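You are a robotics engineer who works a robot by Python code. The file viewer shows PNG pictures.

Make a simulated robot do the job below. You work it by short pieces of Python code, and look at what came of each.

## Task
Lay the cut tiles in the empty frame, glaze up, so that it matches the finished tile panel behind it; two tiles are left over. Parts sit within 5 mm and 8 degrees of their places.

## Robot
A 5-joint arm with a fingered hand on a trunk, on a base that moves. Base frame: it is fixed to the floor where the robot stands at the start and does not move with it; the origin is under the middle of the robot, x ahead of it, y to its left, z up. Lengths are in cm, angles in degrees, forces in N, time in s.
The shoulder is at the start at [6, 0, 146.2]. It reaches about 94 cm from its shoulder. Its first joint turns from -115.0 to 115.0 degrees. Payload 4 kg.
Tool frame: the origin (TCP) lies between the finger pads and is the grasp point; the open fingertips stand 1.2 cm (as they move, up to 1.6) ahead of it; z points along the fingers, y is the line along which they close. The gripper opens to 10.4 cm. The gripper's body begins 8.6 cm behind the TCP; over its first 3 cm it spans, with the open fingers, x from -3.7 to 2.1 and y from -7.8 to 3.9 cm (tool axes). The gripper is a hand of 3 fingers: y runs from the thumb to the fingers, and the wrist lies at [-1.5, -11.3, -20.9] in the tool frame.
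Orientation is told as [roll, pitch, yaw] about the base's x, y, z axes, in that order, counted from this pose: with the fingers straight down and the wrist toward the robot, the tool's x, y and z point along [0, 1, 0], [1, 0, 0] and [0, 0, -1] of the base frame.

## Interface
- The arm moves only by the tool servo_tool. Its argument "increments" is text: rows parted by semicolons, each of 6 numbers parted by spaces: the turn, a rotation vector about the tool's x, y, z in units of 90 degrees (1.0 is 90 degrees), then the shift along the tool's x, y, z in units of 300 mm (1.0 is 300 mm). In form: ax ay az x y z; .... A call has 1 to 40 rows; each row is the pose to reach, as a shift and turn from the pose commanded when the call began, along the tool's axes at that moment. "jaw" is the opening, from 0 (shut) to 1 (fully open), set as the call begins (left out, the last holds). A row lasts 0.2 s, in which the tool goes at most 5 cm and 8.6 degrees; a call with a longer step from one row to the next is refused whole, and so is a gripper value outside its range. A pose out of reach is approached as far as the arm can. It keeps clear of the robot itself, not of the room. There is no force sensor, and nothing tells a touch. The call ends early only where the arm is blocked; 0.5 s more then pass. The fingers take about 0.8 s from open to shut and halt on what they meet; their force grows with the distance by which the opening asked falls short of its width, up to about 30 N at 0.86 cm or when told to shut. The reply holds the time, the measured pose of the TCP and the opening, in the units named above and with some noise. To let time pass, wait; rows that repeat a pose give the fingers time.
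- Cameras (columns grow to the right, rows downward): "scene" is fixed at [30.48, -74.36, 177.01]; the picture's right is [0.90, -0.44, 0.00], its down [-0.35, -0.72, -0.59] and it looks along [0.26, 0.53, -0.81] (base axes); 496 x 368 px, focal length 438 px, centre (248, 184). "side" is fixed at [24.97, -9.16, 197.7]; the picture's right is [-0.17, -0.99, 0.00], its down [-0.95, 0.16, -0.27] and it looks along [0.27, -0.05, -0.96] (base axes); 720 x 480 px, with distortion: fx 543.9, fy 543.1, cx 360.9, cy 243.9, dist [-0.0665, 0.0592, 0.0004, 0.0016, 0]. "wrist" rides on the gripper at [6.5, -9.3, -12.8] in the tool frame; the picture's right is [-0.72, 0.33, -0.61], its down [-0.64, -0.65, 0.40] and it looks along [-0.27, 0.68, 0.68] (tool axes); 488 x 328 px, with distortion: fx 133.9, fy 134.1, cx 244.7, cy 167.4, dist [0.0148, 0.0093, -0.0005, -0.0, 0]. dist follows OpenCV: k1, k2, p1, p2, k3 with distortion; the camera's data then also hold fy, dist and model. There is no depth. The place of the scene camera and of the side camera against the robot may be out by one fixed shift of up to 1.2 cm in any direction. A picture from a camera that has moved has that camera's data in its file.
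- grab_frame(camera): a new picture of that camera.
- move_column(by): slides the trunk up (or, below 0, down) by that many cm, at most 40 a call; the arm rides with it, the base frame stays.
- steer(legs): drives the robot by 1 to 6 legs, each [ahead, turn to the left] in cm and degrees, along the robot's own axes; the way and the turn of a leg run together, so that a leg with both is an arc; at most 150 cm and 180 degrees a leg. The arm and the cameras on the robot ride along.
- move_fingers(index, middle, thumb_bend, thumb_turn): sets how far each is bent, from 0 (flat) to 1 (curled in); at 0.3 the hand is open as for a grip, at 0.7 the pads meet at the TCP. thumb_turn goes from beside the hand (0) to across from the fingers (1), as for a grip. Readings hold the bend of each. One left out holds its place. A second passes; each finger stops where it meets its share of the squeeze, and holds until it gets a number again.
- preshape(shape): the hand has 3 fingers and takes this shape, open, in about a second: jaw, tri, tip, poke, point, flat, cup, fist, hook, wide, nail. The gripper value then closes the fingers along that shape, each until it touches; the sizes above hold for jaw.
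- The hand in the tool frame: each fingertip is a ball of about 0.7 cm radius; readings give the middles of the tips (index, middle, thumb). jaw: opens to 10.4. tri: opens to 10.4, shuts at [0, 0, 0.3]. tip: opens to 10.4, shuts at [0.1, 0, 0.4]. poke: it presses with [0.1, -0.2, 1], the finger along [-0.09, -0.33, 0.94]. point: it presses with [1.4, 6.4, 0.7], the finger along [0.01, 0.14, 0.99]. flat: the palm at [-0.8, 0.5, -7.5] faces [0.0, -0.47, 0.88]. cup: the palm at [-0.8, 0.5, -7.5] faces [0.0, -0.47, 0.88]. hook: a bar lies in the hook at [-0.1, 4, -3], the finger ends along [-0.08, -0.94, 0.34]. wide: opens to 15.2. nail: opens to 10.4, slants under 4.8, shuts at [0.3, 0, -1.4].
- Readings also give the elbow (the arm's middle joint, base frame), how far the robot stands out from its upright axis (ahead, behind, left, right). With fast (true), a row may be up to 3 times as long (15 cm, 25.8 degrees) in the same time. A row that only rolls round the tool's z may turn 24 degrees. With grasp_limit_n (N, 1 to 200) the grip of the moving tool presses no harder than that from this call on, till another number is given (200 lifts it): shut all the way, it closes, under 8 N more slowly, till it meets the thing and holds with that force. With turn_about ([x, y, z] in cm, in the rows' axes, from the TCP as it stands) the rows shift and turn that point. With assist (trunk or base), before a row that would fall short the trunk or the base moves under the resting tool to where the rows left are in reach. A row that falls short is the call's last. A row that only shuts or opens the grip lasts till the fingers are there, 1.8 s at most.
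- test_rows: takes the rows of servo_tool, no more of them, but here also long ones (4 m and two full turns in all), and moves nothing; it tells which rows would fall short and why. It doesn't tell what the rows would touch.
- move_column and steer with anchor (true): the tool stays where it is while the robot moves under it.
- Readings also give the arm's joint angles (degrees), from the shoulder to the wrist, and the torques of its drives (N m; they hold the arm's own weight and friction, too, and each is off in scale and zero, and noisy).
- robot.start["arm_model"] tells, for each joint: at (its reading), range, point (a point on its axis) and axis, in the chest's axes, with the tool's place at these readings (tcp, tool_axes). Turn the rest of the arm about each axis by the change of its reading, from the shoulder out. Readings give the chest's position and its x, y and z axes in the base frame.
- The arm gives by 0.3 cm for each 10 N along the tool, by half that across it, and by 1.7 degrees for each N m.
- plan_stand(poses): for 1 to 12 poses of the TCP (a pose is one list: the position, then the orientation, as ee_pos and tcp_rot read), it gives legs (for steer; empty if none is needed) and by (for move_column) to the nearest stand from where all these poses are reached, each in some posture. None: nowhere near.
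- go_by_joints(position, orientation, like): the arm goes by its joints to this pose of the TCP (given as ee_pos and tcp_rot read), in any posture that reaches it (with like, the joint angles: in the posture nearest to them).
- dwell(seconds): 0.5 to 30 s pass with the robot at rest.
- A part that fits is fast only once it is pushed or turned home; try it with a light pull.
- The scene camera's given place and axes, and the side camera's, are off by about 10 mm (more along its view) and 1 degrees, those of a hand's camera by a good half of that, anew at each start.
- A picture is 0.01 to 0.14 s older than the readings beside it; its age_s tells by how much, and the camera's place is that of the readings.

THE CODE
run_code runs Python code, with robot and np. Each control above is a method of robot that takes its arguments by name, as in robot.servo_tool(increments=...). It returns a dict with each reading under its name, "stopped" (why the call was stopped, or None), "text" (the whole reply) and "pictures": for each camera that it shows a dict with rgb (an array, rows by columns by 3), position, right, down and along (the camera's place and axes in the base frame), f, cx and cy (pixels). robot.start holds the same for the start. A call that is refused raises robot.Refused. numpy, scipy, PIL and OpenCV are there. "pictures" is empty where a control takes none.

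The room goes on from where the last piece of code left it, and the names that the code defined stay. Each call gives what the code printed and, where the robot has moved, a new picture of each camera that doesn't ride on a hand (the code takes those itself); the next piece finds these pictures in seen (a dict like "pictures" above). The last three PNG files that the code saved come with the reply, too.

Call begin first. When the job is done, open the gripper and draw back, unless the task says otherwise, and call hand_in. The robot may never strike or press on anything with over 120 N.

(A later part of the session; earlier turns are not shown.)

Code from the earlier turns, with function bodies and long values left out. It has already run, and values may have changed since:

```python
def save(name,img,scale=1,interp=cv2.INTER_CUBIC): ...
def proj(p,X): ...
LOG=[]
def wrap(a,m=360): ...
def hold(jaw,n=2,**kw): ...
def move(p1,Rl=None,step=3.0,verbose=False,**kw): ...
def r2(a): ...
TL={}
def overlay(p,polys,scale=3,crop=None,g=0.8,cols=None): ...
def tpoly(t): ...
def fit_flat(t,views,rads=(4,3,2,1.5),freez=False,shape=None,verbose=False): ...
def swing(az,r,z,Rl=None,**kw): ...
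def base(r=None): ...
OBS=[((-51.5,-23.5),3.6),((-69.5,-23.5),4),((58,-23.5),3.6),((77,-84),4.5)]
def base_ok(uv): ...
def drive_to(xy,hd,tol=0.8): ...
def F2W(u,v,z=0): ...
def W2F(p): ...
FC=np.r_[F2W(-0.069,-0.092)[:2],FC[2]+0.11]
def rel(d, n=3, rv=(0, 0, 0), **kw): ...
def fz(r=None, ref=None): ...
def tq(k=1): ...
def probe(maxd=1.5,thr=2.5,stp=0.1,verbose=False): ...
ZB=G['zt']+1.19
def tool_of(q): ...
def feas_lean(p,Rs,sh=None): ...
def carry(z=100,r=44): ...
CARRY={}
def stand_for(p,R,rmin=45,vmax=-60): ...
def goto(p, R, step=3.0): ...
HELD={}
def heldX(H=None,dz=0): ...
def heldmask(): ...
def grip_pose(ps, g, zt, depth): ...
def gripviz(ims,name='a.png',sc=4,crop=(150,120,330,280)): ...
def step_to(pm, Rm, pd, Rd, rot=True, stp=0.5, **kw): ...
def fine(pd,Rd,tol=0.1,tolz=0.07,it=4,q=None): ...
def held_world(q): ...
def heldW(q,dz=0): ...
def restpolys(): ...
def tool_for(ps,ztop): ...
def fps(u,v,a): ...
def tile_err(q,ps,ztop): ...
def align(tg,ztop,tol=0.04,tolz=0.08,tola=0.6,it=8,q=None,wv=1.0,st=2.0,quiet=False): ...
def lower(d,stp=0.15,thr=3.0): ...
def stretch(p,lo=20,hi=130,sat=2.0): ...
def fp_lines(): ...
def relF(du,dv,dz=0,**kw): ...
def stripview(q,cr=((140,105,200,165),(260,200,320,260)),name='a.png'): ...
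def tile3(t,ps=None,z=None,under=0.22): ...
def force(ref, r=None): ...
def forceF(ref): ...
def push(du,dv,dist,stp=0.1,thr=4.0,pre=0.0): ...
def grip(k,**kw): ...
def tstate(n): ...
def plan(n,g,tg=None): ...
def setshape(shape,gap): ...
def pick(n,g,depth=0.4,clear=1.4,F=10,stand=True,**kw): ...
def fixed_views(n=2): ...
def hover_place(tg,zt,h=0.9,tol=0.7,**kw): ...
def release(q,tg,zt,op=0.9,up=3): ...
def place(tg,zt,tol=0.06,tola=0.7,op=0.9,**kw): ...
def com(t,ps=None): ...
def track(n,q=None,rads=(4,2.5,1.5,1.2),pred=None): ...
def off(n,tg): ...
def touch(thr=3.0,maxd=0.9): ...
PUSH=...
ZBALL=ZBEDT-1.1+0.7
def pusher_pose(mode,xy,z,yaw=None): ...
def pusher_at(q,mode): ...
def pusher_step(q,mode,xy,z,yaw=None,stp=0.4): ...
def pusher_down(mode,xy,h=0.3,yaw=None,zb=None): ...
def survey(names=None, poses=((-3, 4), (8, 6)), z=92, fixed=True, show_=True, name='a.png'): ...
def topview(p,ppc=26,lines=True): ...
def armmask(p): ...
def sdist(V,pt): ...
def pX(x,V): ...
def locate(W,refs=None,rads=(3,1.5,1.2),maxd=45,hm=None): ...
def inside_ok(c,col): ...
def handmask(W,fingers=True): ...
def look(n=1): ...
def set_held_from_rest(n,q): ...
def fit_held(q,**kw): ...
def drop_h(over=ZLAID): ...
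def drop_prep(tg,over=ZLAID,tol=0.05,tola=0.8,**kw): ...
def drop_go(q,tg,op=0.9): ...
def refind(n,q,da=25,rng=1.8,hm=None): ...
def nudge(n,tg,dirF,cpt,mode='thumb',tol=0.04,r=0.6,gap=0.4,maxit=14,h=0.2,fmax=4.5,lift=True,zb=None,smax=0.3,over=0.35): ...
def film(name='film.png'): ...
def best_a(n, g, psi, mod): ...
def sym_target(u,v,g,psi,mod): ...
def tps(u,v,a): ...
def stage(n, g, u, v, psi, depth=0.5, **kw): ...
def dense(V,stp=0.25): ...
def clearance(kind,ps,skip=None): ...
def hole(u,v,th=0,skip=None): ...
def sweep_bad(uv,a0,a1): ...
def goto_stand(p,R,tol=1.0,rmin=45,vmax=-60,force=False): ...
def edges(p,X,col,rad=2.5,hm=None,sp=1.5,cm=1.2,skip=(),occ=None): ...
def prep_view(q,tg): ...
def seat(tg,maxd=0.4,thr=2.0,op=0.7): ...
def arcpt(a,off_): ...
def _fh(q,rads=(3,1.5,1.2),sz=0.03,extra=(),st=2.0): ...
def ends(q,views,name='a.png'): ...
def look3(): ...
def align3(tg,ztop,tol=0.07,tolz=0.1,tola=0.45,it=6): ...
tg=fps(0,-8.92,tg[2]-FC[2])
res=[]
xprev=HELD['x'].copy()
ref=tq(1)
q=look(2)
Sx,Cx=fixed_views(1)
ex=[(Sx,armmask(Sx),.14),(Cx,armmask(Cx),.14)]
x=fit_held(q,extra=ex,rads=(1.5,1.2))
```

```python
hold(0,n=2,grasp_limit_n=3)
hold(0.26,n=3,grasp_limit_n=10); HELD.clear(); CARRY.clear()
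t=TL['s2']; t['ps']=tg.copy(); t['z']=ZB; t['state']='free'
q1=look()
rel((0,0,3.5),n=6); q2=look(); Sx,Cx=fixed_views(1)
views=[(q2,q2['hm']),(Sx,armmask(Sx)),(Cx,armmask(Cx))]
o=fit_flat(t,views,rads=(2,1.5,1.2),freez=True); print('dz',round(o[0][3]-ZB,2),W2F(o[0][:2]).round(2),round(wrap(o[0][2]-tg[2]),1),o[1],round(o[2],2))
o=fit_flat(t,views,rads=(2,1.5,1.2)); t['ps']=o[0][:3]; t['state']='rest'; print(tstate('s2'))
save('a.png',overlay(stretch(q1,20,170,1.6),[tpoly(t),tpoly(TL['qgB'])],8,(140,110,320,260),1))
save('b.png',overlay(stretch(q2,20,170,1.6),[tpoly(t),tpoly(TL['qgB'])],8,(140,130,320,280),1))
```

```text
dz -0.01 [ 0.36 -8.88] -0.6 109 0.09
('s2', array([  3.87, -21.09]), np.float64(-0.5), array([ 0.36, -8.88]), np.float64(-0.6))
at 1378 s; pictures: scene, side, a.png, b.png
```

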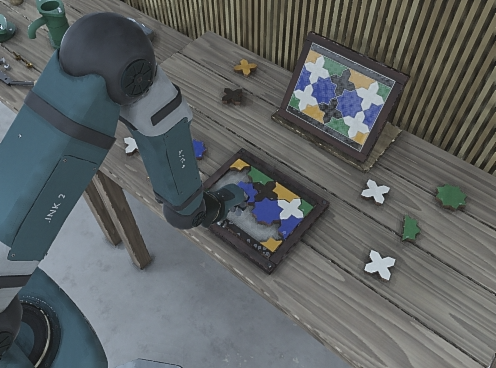

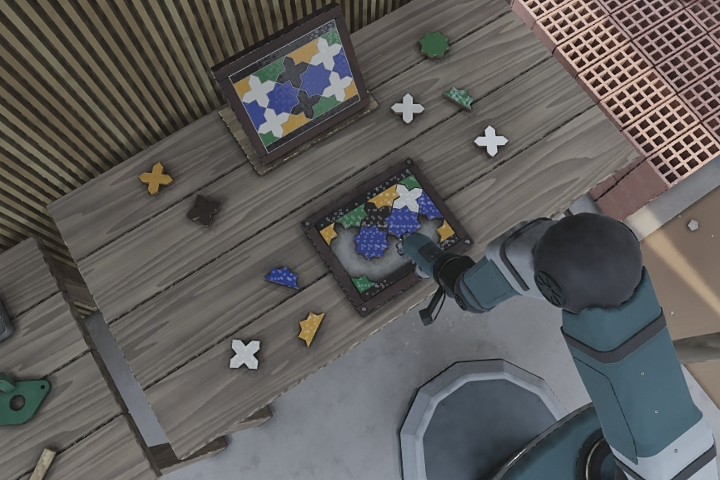

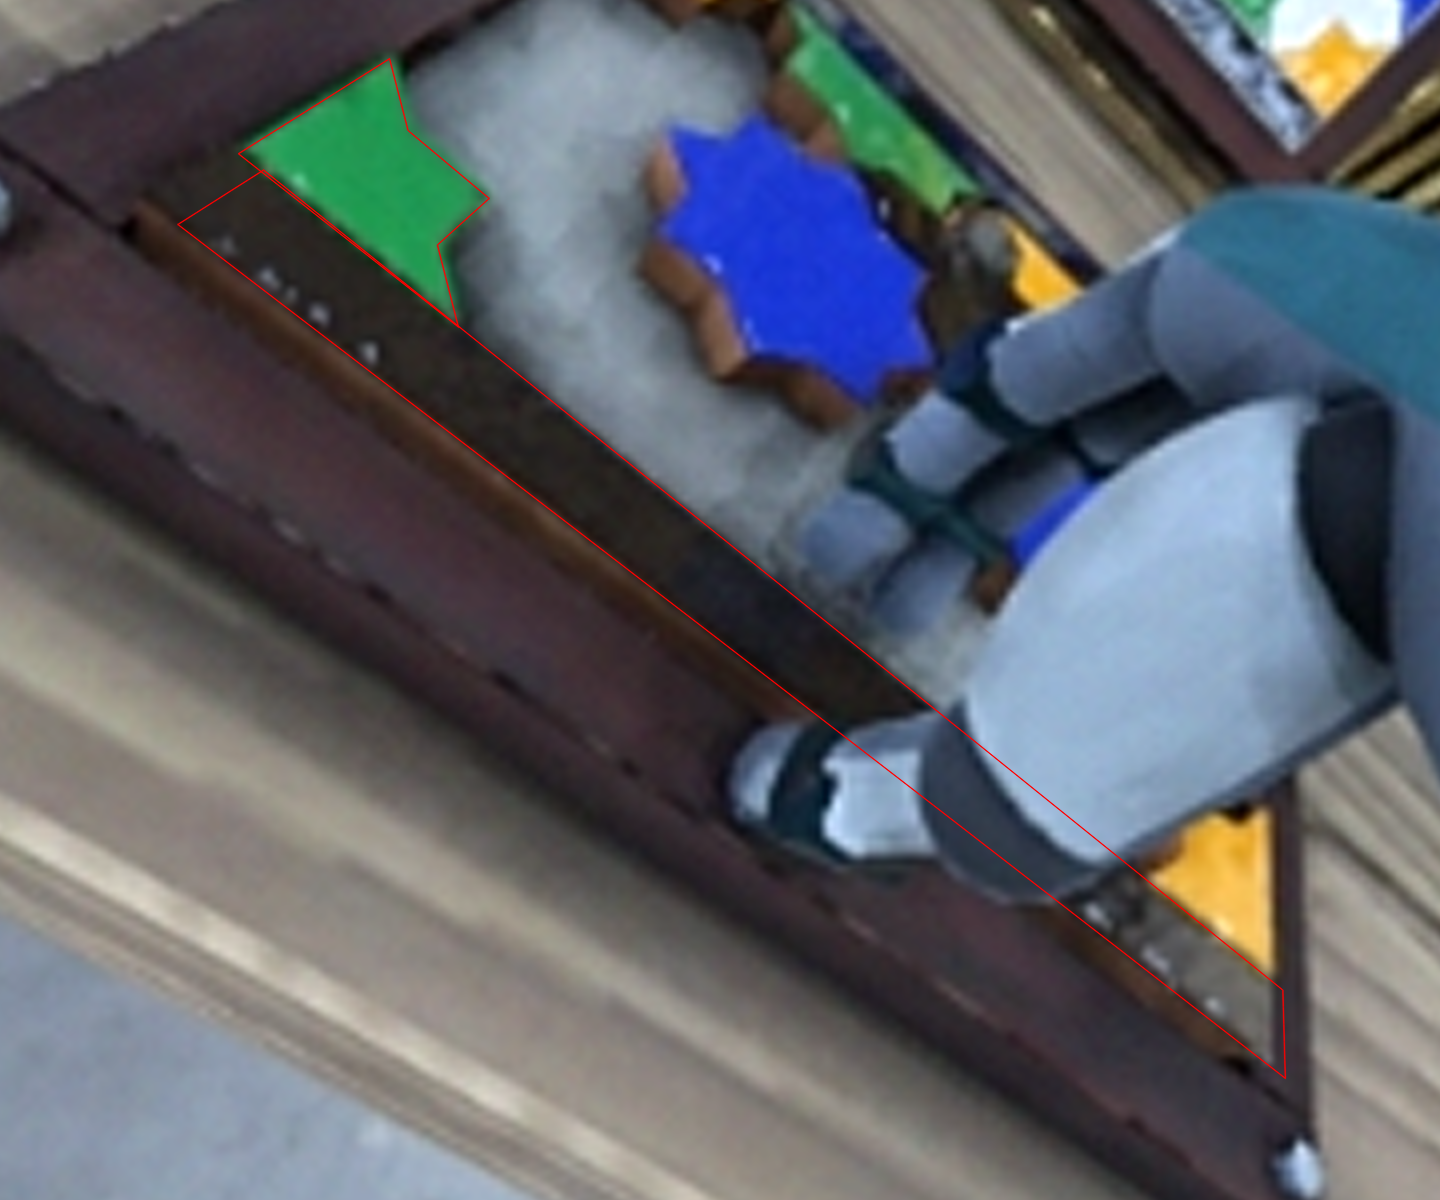

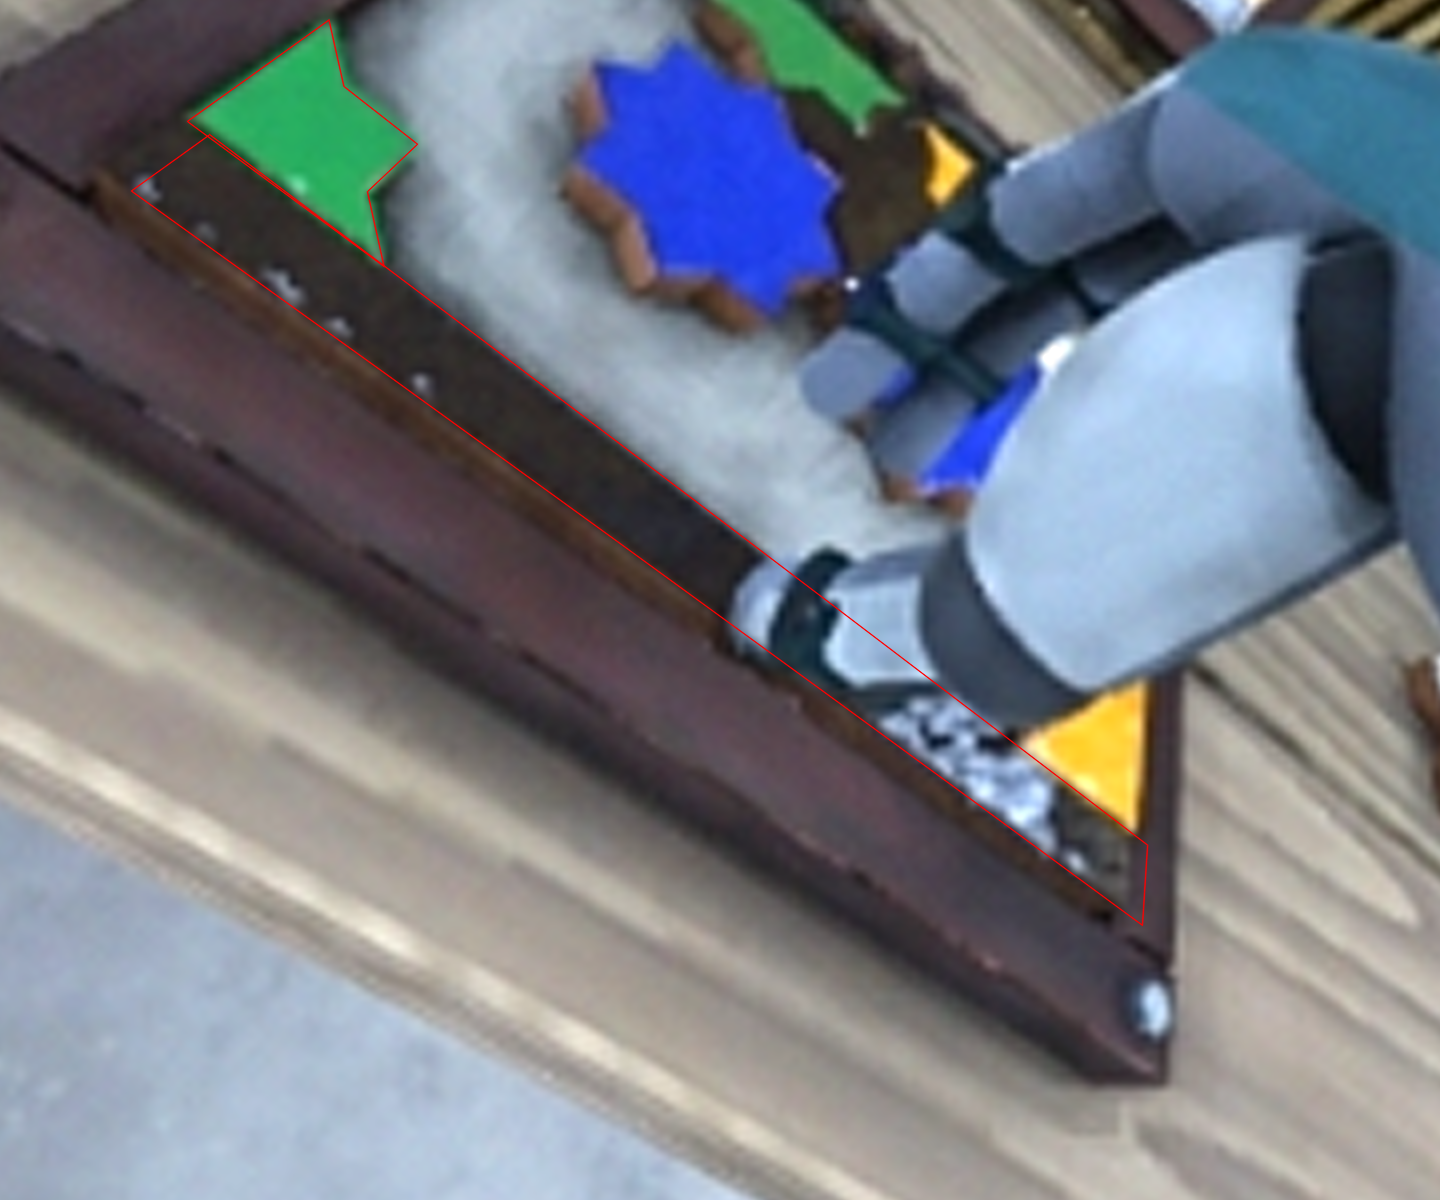

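```python
TL['s2']['ps']=fps(-0.05,-8.88,TL['s2']['ps'][2]-FC[2])
views=survey(poses=((-2,-3),(10,-2)))
t=TL['s2']; o=fit_flat(t,views,rads=(1.5,1.2),freez=True); print('dz',round(o[0][3]-ZB,2),W2F(o[0][:2]).round(2),round(wrap(o[0][2]-FC[2]),2),o[1],round(o[2],2))
o=fit_flat(t,views,rads=(1.5,1.2)); print(W2F(o[0][:2]).round(2),round(wrap(o[0][2]-FC[2]),2),o[1],round(o[2],2))
save('b.png',np.hstack([topview(views[0][0]),topview(views[0][0],lines=False)]))
```

```text
blueB [12.01 -0.03] 179.9 changed [-0.01 -0.02 -0.09] 104 0.13
orA [4.1  8.19] -90.3 changed [ 0.   -0.03  0.1 ] 101 0.12
grB [-4.13  8.27] -90.4 changed [ 0.01 -0.01 -0.14] 160 0.12
qoA [-12.05   8.09] -89.7 changed [ 0.01 -0.    0.01] 138 0.12
qoB [11.95 -8.1 ] 90.1 changed [-0.03 -0.01 -0.87] 106 0.12
qgA [12.15  8.03] 177.5 changed [ 0.01 -0.01 -0.34] 59 0.17
qgB [-12.03  -7.89] -0.9 changed [ 0.1   0.09 -0.98] 112 0.11
stA [ 4.01 -0.03] -45.1 changed [-0.01 -0.01 -0.05] 147 0.11
stB [-4.    0.04] 0.4 changed [-0.02  0.01  0.01] 232 0.08
w2 [8.02 3.98] -0.3 changed [-0.   -0.02 -0.17] 91 0.14
k2 [0.15 3.96] -91.2 changed [ 0.06 -0.17 -2.08] 82 0.24
dz -0.06 [ 0.1  -8.84] -0.53 112 0.21
[ 0.11 -8.85] -0.5 114 0.23
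at 1381 s; pictures: scene, side, a.png, b.png
```

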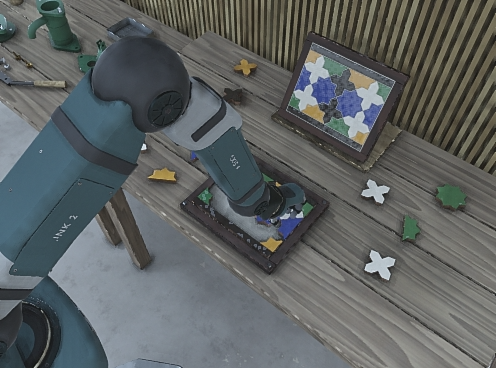

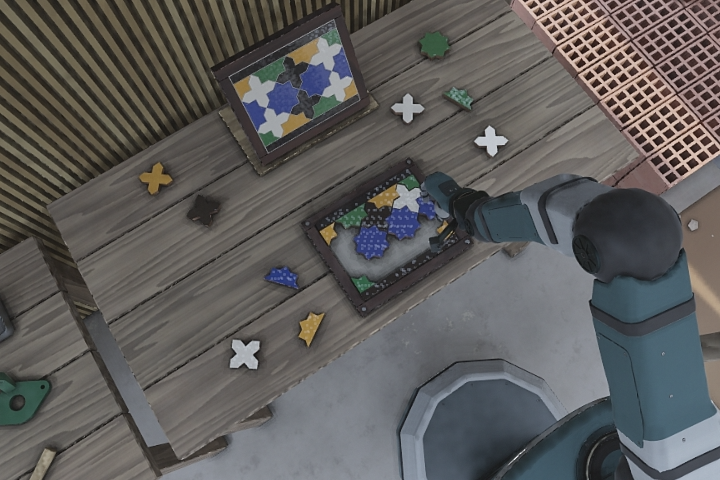

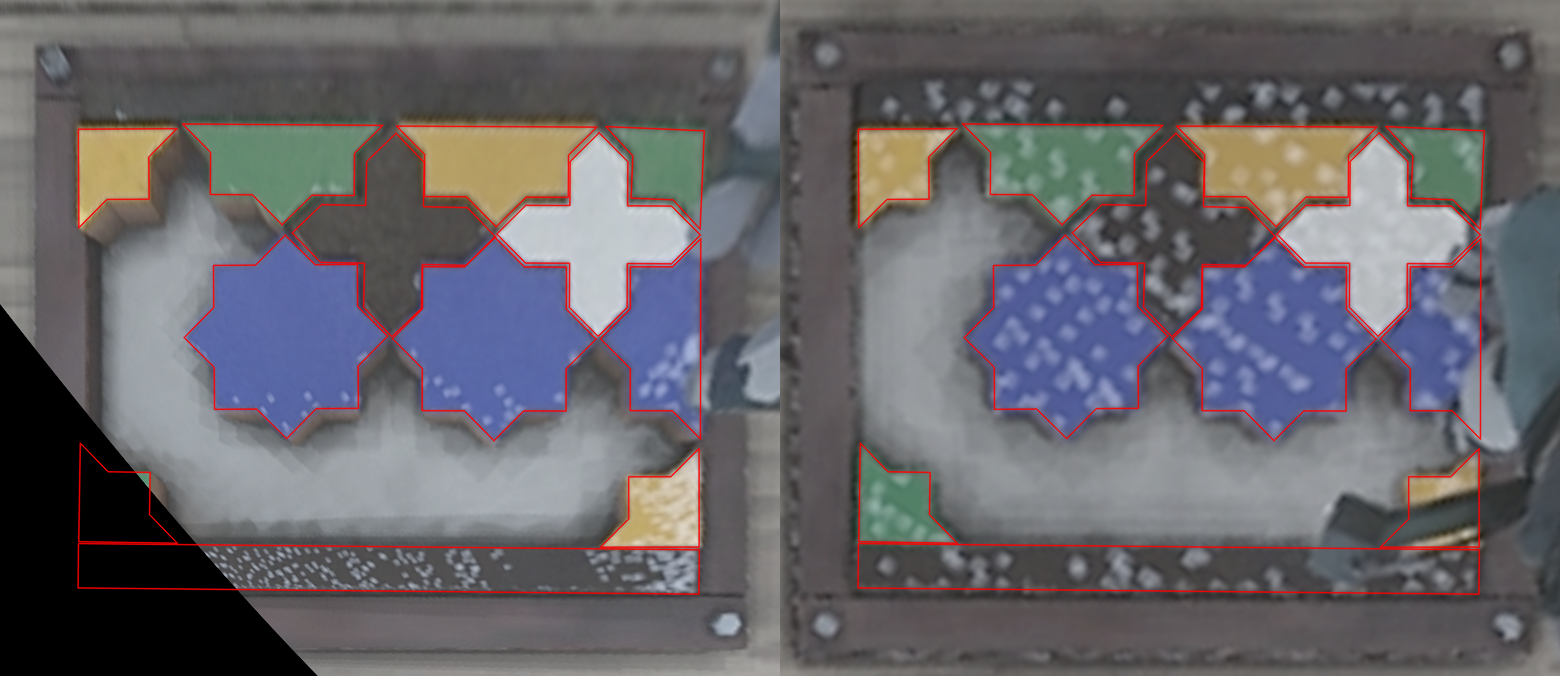

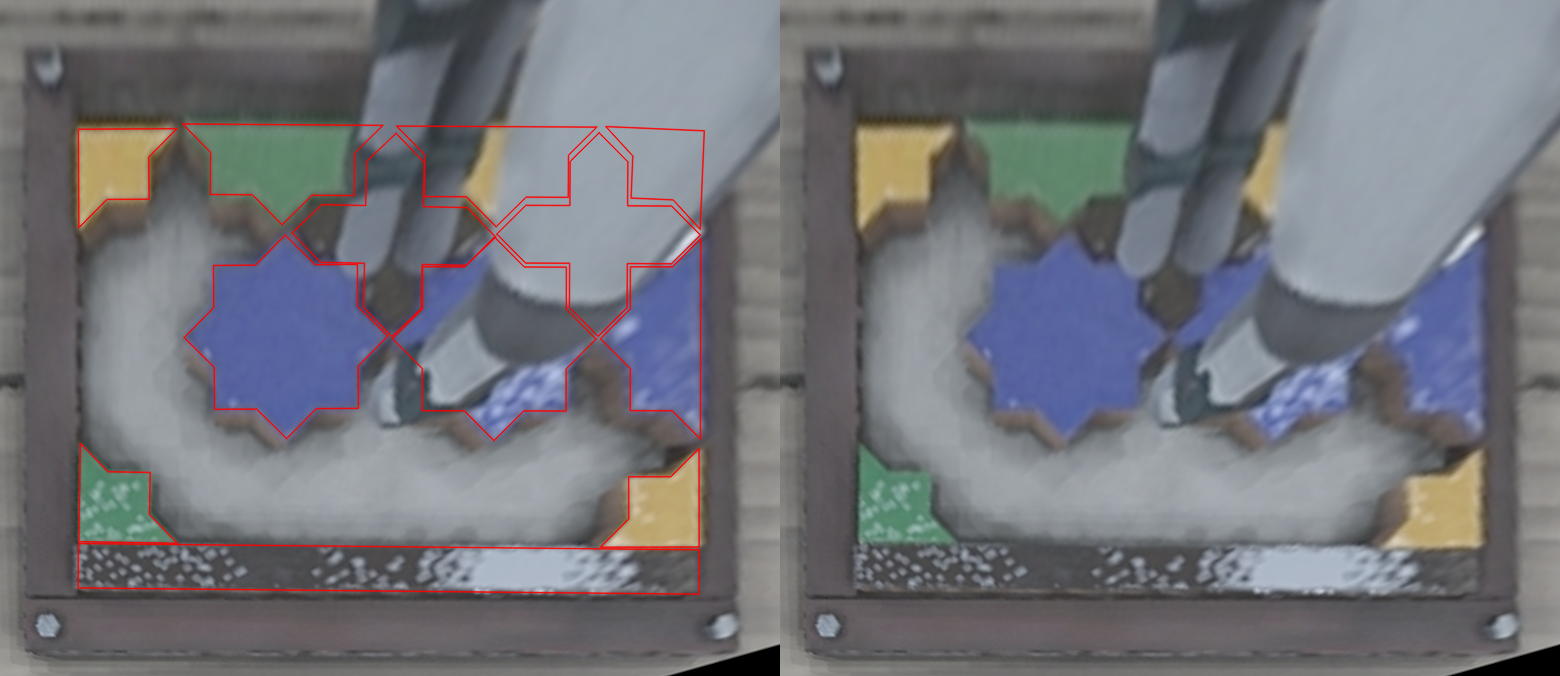

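```python
print(PUSH, ZBALL, OBS)
TL['k2']['ps']=fps(0.0,4.03,-90)
for ln in (25,29,33):
    g=grip('notch',lean=ln,a=-90); print(ln); plan('orB',g,fps(-4.02,-8.03,90))
    g=grip('notch',lean=ln,a=90); plan('orB',g,fps(-4.02,-8.03,90))
    g=grip('notch',lean=ln,a=-90); plan('grA',g,fps(4.02,-8.03,90))
```

```text
{'thumb': ('tip', array([ 0.  , -5.9 ,  0.22]), -10), 'index': ('tip', array([0.05, 5.78, 0.27]), 9), 'two': ('tri', array([-0.03,  5.89,  0.35]), 9)} 86.07000000000001 [((-51.5, -23.5), 3.6), ((-69.5, -23.5), 4), ((58, -23.5), 3.6), ((77, -84), 4.5)]
25
orB pick: az -29 base [-45. -70.] reach 45 | place: az -61 base [-69. -60.] reach 70
orB pick: az 151 base [43. 99.] reach 126 | place: az 119 base [117.  49.] reach 126
grA pick: az -129 base [-71.  89.] reach 126 | place: az -61 base [-61. -60.] reach 70
29
orB pick: az -26 base [-42. -72.] reach 45 | place: az -58 base [-60. -60.] reach 62
orB pick: az 154 base [ 36. 104.] reach 126 | place: az 122 base [113.  56.] reach 126
grA pick: az -126 base [-76.  83.] reach 126 | place: az -58 base [-52. -60.] reach 62
33
orB pick: az -23 base [-39. -74.] reach 45 | place: az -55 base [-53. -60.] reach 55
orB pick: az 157 base [ 29. 108.] reach 126 | place: az 125 base [110.  63.] reach 126
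grA pick: az -123 base [-81.  77.] reach 126 | place: az -55 base [-45. -60.] reach 55
at 1381 s; pictures: none, as the robot has not moved
```

```python
tq_=fps(-12.03,-8.10,0)
move(F2W(-8,0,93))
q=nudge('qgB',tq_,(0,-1),(2.0,2.77),mode='thumb',r=0.7,tol=0.04,smax=0.2,fmax=3.0)
print([ (l['shape'],l['finger_gap'],l['fingertips']) for l in LOG if l['shape']=='tip' and 4.5<l['finger_gap']<5.8][-2:])
```

```text
pusher err [ 0.03 -0.01 -0.07] 0.3
  nudge -0.22 0.21 [ 0.03  0.17 -0.59] (94, np.float64(0.12)) [-0.8  1.6 -2.3]
  nudge -0.16 0.2 [ 0.02  0.14 -0.32] (95, np.float64(0.16)) [-0.4  2.1 -2.4]
  nudge -0.1 0.08 [ 0.02  0.1  -0.38] (93, np.float64(0.11)) [-0.3  1.1 -1.1]
  nudge -0.06 0.18 [ 0.01  0.05 -0.18] (97, np.float64(0.12)) [ 0.3  1.7 -1.5]
  nudge 0.06 0.35 [-0.   -0.09  0.19] (105, np.float64(0.1)) [ 0.   2.5 -2.7]
  back [ 0.   -0.09  0.08]
qgB now off [ 0.01 -0.1   0.02] (99, np.float64(0.09))
[('tip', 4.95, [[-0.04, 3.24, 0.42], [-0.91, -0.29, -4.72], [-0.07, -3.29, 0.24]]), ('tip', 4.95, [[-0.04, 3.24, 0.42], [-0.91, -0.29, -4.72], [-0.07, -3.29, 0.24]])]
at 1405 s; pictures: scene, side, film.png
```

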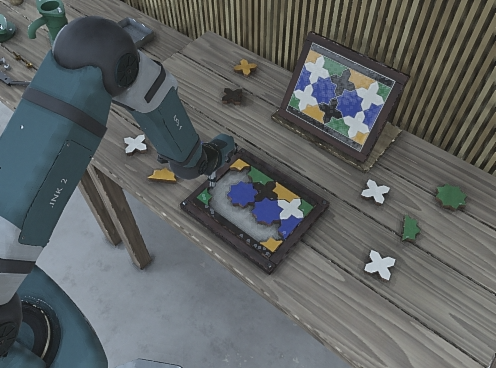

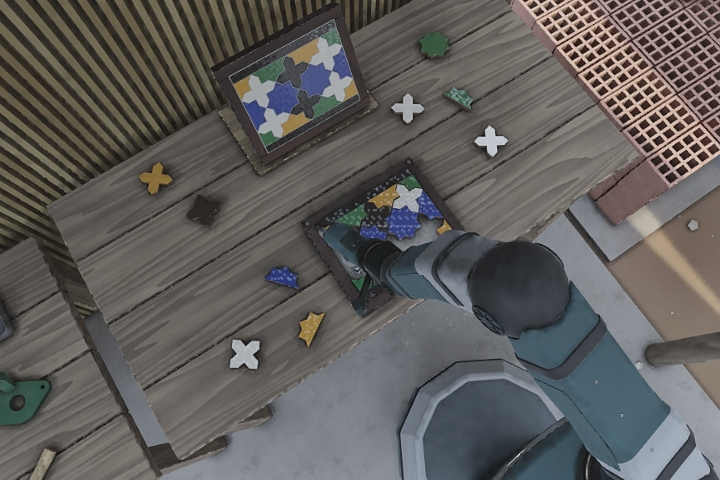

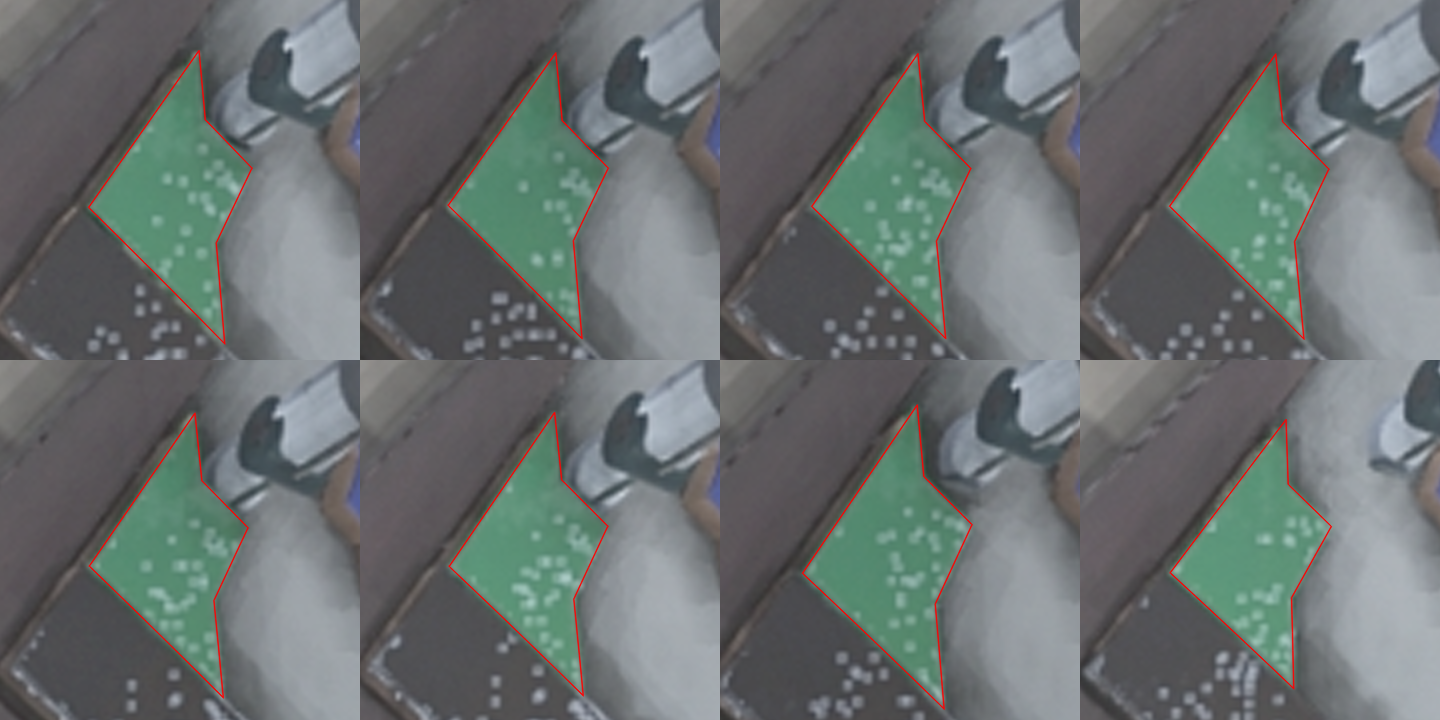

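```python
t=TL['s2']; t['ps']=fps(-0.03,-9.03,TL['s2']['ps'][2]-FC[2]+0.65); print(tstate('s2'))
g=grip('notch',lean=29,a=-90); tg=fps(-4.02,-8.05,90); plan('orB',g,tg)
q=pick('orB',g,depth=0.4)
save('b.png',q['rgb'])
```

```text
('s2', array([  3.48, -21.24]), np.float64(0.1), array([-0.03, -9.03]), np.float64(0.1))
orB pick: az -26 base [-42. -72.] reach 45 | place: az -58 base [-60. -60.] reach 62
stand [-42.2 -72.3] head -25.8 lean 0.07 reach 50.2
seen at [-0.05  0.05  0.04] 56 0.12
fine 1 [-0.17  0.16 -0.02] (524, 0.13)
fine 2 [ 0.02 -0.06 -0.06] (526, 0.13)
moved by [-0.17  0.08  0.39] 41 0.12
gap 4.86 4.81 [[-0.03, 3.0, 0.42], [-0.91, -0.35, -5.77], [0.01, -3.44, 0.24]] in hand [-0.01 -0.01  0.06  0.2   1.25  0.06] (62, 81, 0.08)
at 1433 s; pictures: scene, side, pick.png, b.png
```

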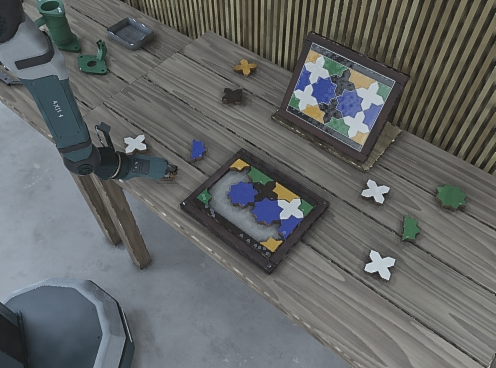

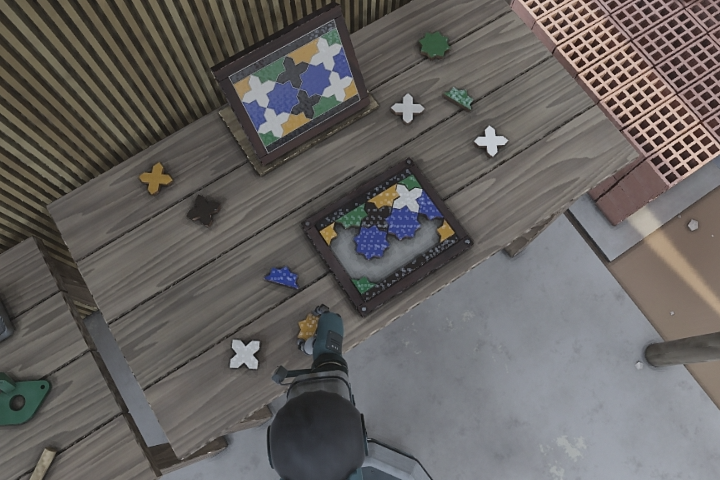

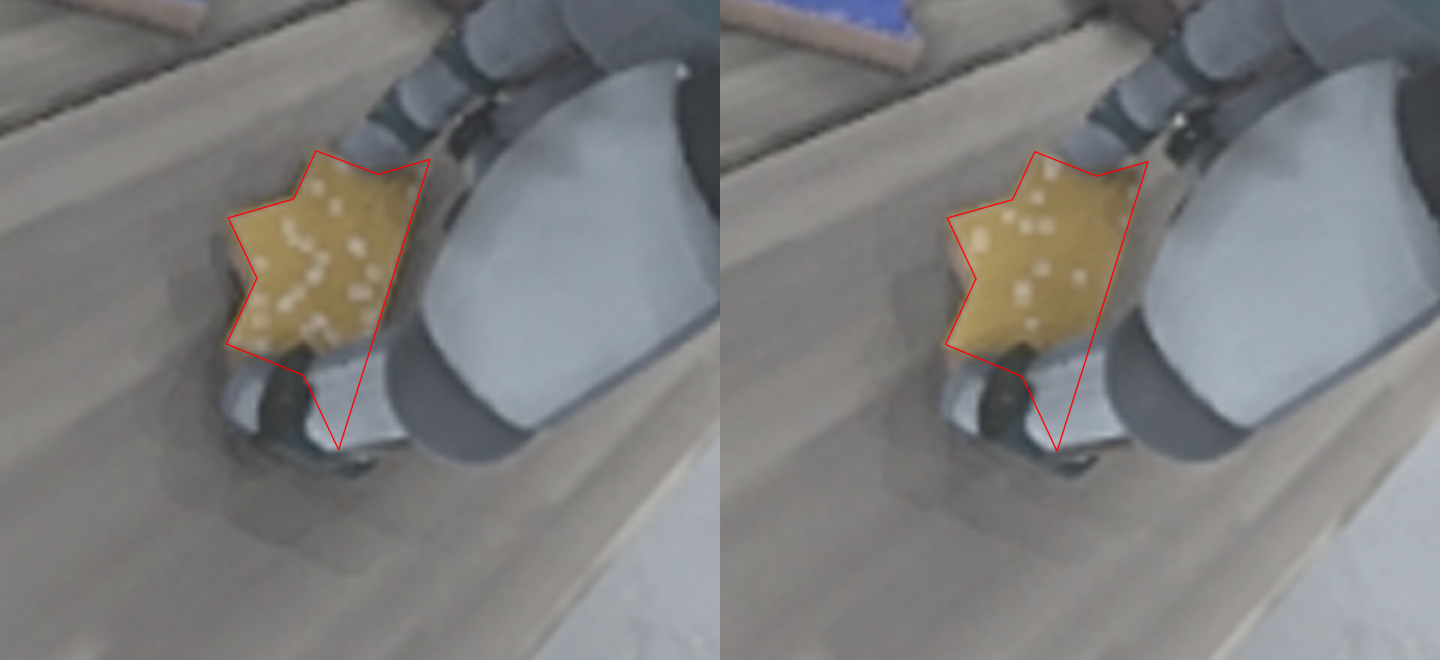

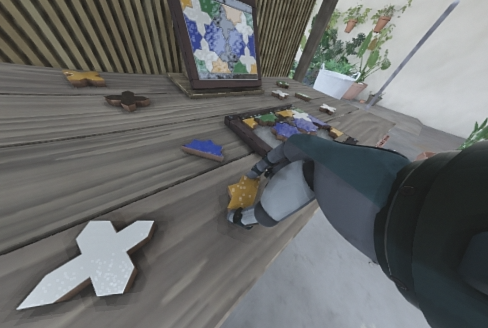

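```python
q=hover_place(tg,ZB,h=1.0)
q=align(tg,ZB+1.8,tol=0.08,tolz=0.12,tola=0.8,it=5,q=q)
prep_view(q,tg); save('b.png',q['rgb']); print({k:round(c,2) for k,c in clearance('half',tg).items()})
```

```text
stand [-63.9 -59.6] head -64.7 lean 0.16 reach 69.5
in hand [ 0.05  0.05  0.    0.01 -0.1  -0.44] (17, 81, 0.08)
Traceback (most recent call last):
  File "code98", line 1, in <module>
    q=hover_place(tg,ZB,h=1.0)
  File "code37", line 7, in hover_place
    q=look(); x=fit_held(q); print('in hand',x.round(2),HELD['fit']); assert abs(x[2])<0.25 and HELD['fit'][0]>20
                                                                             ^^^^^^^^^^^^^^^^^^^^^^^^^^^^^^^^^^^^
AssertionError
at 1449 s; pictures: scene, side
```

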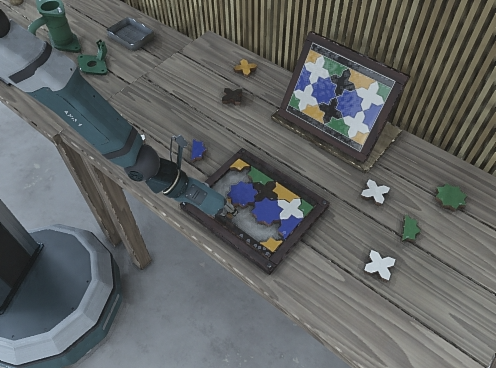

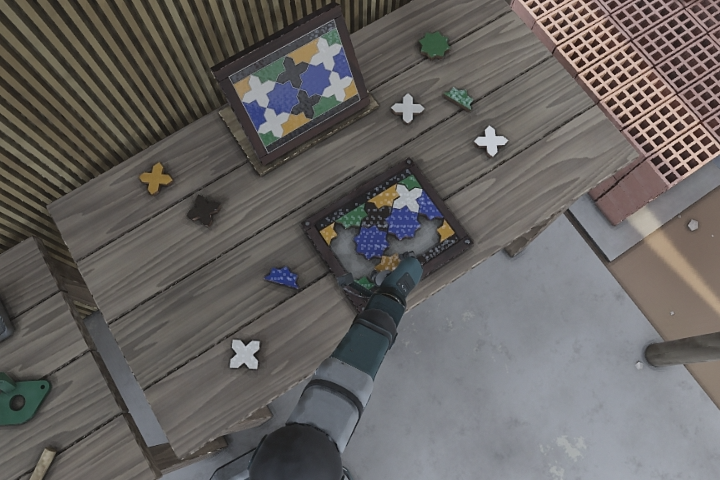

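```python
q=look(); x=fit_held(q); print(x.round(2),HELD['fit'],q['nfit'],tile_err(q,tg,ZB))
save('a.png',np.hstack([overlay(q,[heldW(q)]+restpolys(),6,(180,150,300,270),0.6),overlay(q,[],6,(180,150,300,270),1)])); save('b.png',q['rgb'])
```

```text
[ 0.06  0.06  0.    0.02 -0.16 -0.6 ] (20, 81, 0.09) (522, 0.14) (array([-0.05267209,  0.05071159,  2.09215027]), np.float64(0.8245732839973812), array([-0.64964249,  1.48624917]))
at 1449 s; pictures: a.png, b.png
```

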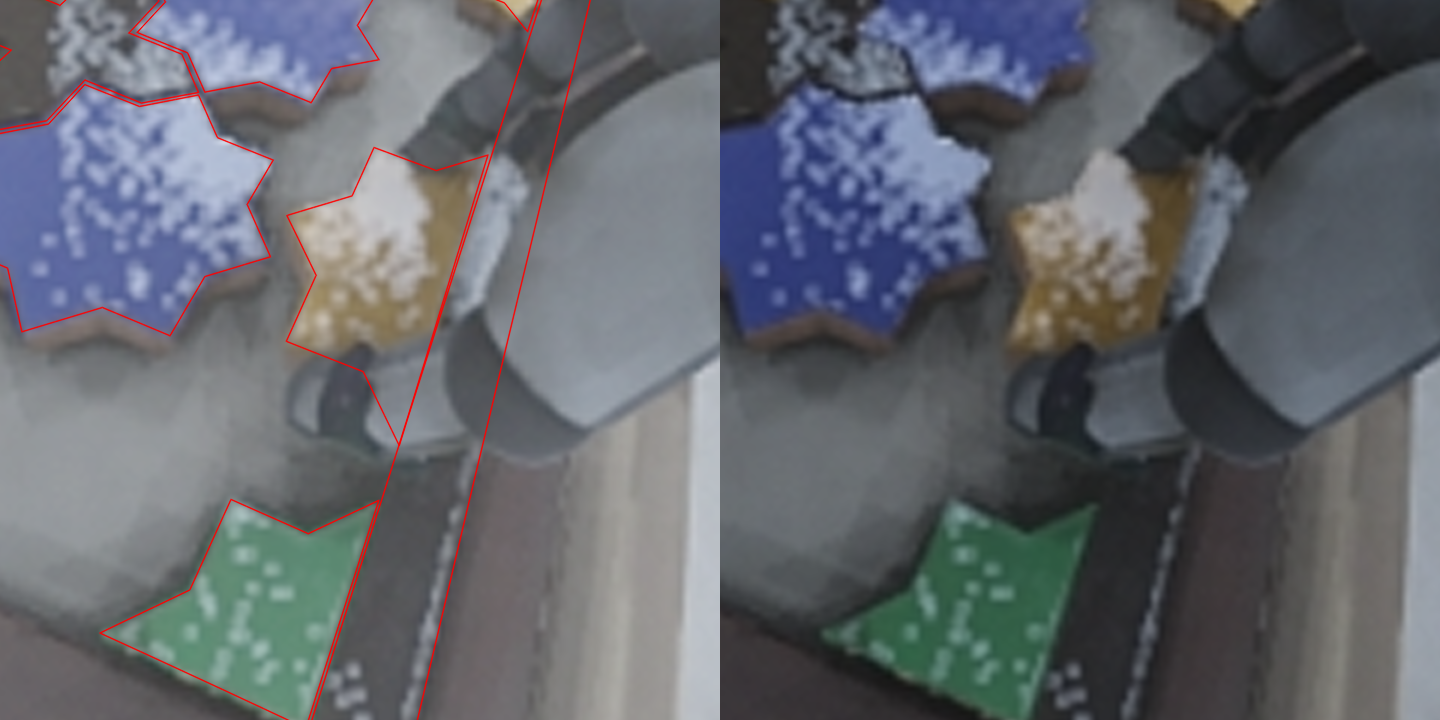

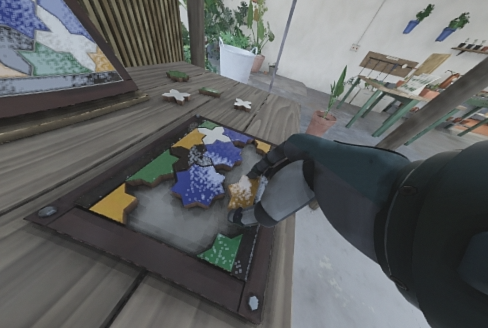

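```python
HELD['sig']=[0.08,0.08,0.03,0.6,1.0,1.2]
q=align(tg,ZB+1.7,tol=0.08,tolz=0.12,tola=0.7,it=4,q=q); ref=tq(1)
q=align(tg,ZB+0.9,tol=0.08,tolz=0.12,tola=0.7,it=3,q=q); print(forceF(ref).round(1))
Sx,Cx=fixed_views(1); uv=proj(Sx,np.r_[tg[:2],ZB]).astype(int)
save('a.png',np.hstack([overlay(q,[heldW(q)]+restpolys(),6,(180,150,300,270),0.6),overlay(Sx,[heldW(q)],12,(uv[0]-30,uv[1]-30,uv[0]+30,uv[1]+30),0.6)]))
```

```text
al 0 [-0.07  0.04  0.39] 0.67 [-0.5  1.2] (522, 0.14) (19, 81, 0.09)
  al 1 [0.01 0.03 0.05] 0.03 [-0.4  0.3] (531, 0.15) (20, 81, 0.08)
  al 0 [0.02 0.03 0.85] -0.07 [-0.3  0.3] (531, 0.15) (20, 82, 0.05)
  al 1 [-0.19  0.01 -0.04] -0.07 [-0.3  0.3] (527, 0.15) (27, 81, 0.13)
  al 2 [ 0.03 -0.05  0.02] -0.53 [-0.1  0.4] (541, 0.14) (28, 82, 0.07)
[-0.  -0.5  0.7]
at 1452 s; pictures: scene, side, a.png
```

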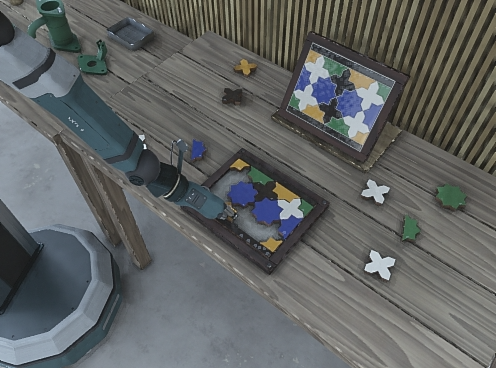

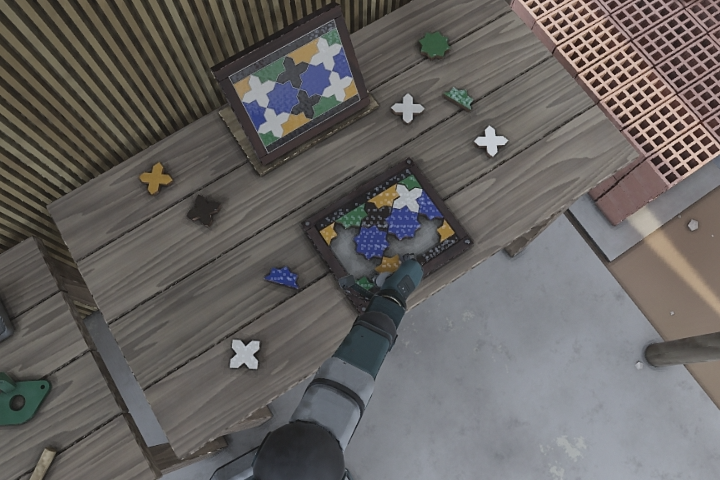

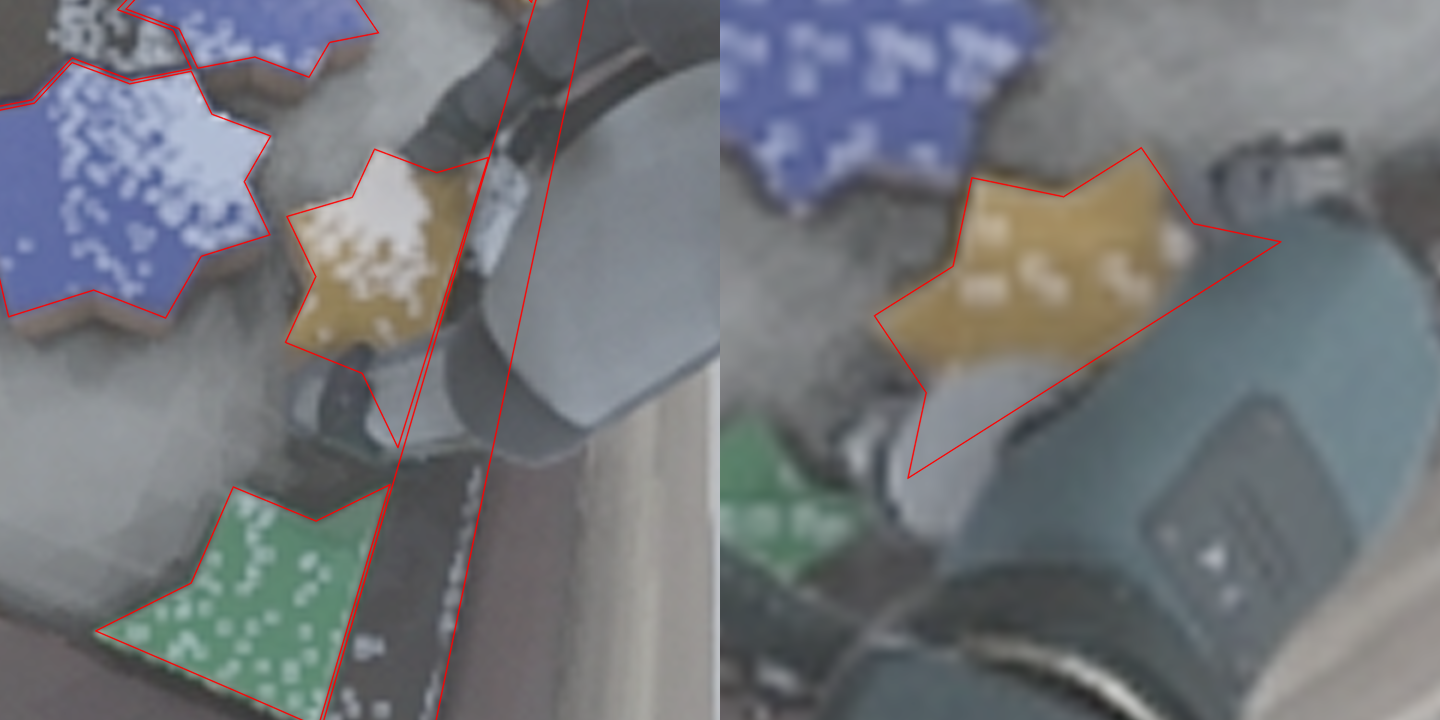

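```python
tg=fps(-4.01,-8.11,90)
q=align(tg,ZB+0.45,tol=0.08,tolz=0.12,tola=0.7,it=2,q=q); print(forceF(ref).round(1))
q=align(tg,ZB+0.12,tol=0.06,tolz=0.09,tola=0.7,it=5,q=q); print(forceF(ref).round(1))
X=heldW(q); q2=release(q,tg,ZB,op=0.8)
gripviz([(q,[X]),(q2,[tpoly(TL['orB'])])],name='place.png',crop=(170,140,310,280),sc=5.5); print(tstate('orB'))
```

```text
al 0 [0.02 0.01 0.47] -0.54 [-0.1  0.4] (541, 0.14) (28, 81, 0.07)
  al 1 [-0.02 -0.    0.07] -0.14 [-0.   1.1] (535, 0.15) (22, 80, 0.08)
[ 0.9 -0.6 -0.5]
  al 0 [-0.02  0.    0.4 ] -0.08 [-0.   1.1] (535, 0.15) (20, 80, 0.08)
  al 1 [ 0.08 -0.01  0.08] -0.09 [-0.1  1. ] (517, 0.14) (9, 80, 0.1)
  al 2 [0.03 0.07 0.01] -0.13 [-0.1  1. ] (520, 0.13) (3, 81, 0.1)
  al 3 [-0.02  0.02 -0.06] 0.2 [-0.2  1. ] (525, 0.14) (15, 80, 0.1)
[ 1.6  0.8 -1.5]
after release moved [-0.09  0.02] -1.04 off target [-0.11  0.04] -0.84 20 0.05
('orB', array([ -0.61, -20.28]), np.float64(89.2), array([-4.12, -8.07]), np.float64(89.2))
at 1457 s; pictures: scene, side, place.png
```

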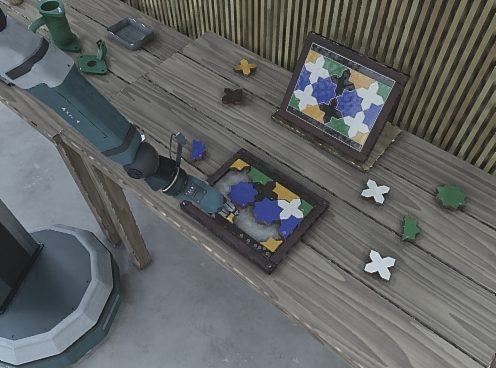

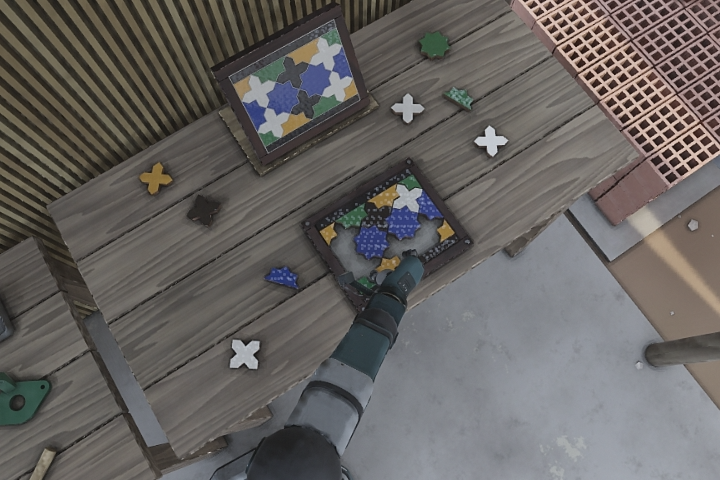

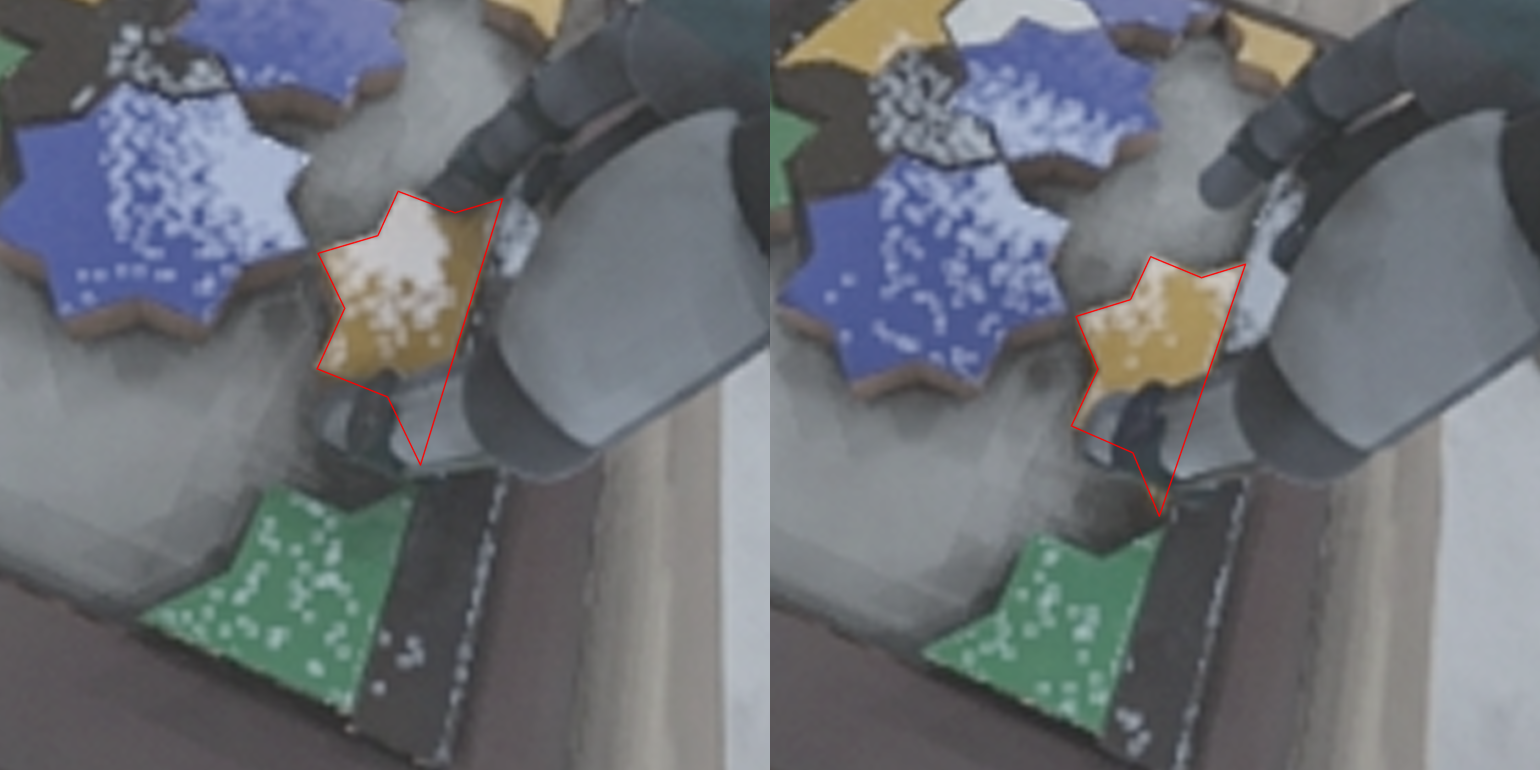

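```python
g=grip('notch'); tg=fps(-12.05,0.0,0); plan('blueA',g,tg)
q=pick('blueA',g,depth=0.4)
Sx,Cx=fixed_views(1)
```

```text
blueA pick: az 41 base [ 26. -60.] reach 63 | place: az 0 base [ -5. -64.] reach 45
stand [ 26.5 -60.7] head 37.2 lean -0.01 reach 64.2
seen at [ 0.02  0.07 -0.06] 65 0.14
fine 1 [-0.08 -0.01  0.02] (218, 0.1)
fine 2 [0.02 0.03 0.03] (222, 0.11)
moved by [-0.03 -0.03 -0.48] 55 0.06
gap 4.95 4.95 [[-0.03, 3.1, 0.45], [-0.91, -0.14, -5.87], [0.06, -3.34, 0.26]] in hand [-0.05  0.1   0.09  1.03  0.71  0.28] (77, 80, 0.1)
at 1484 s; pictures: scene, side, pick.png
```

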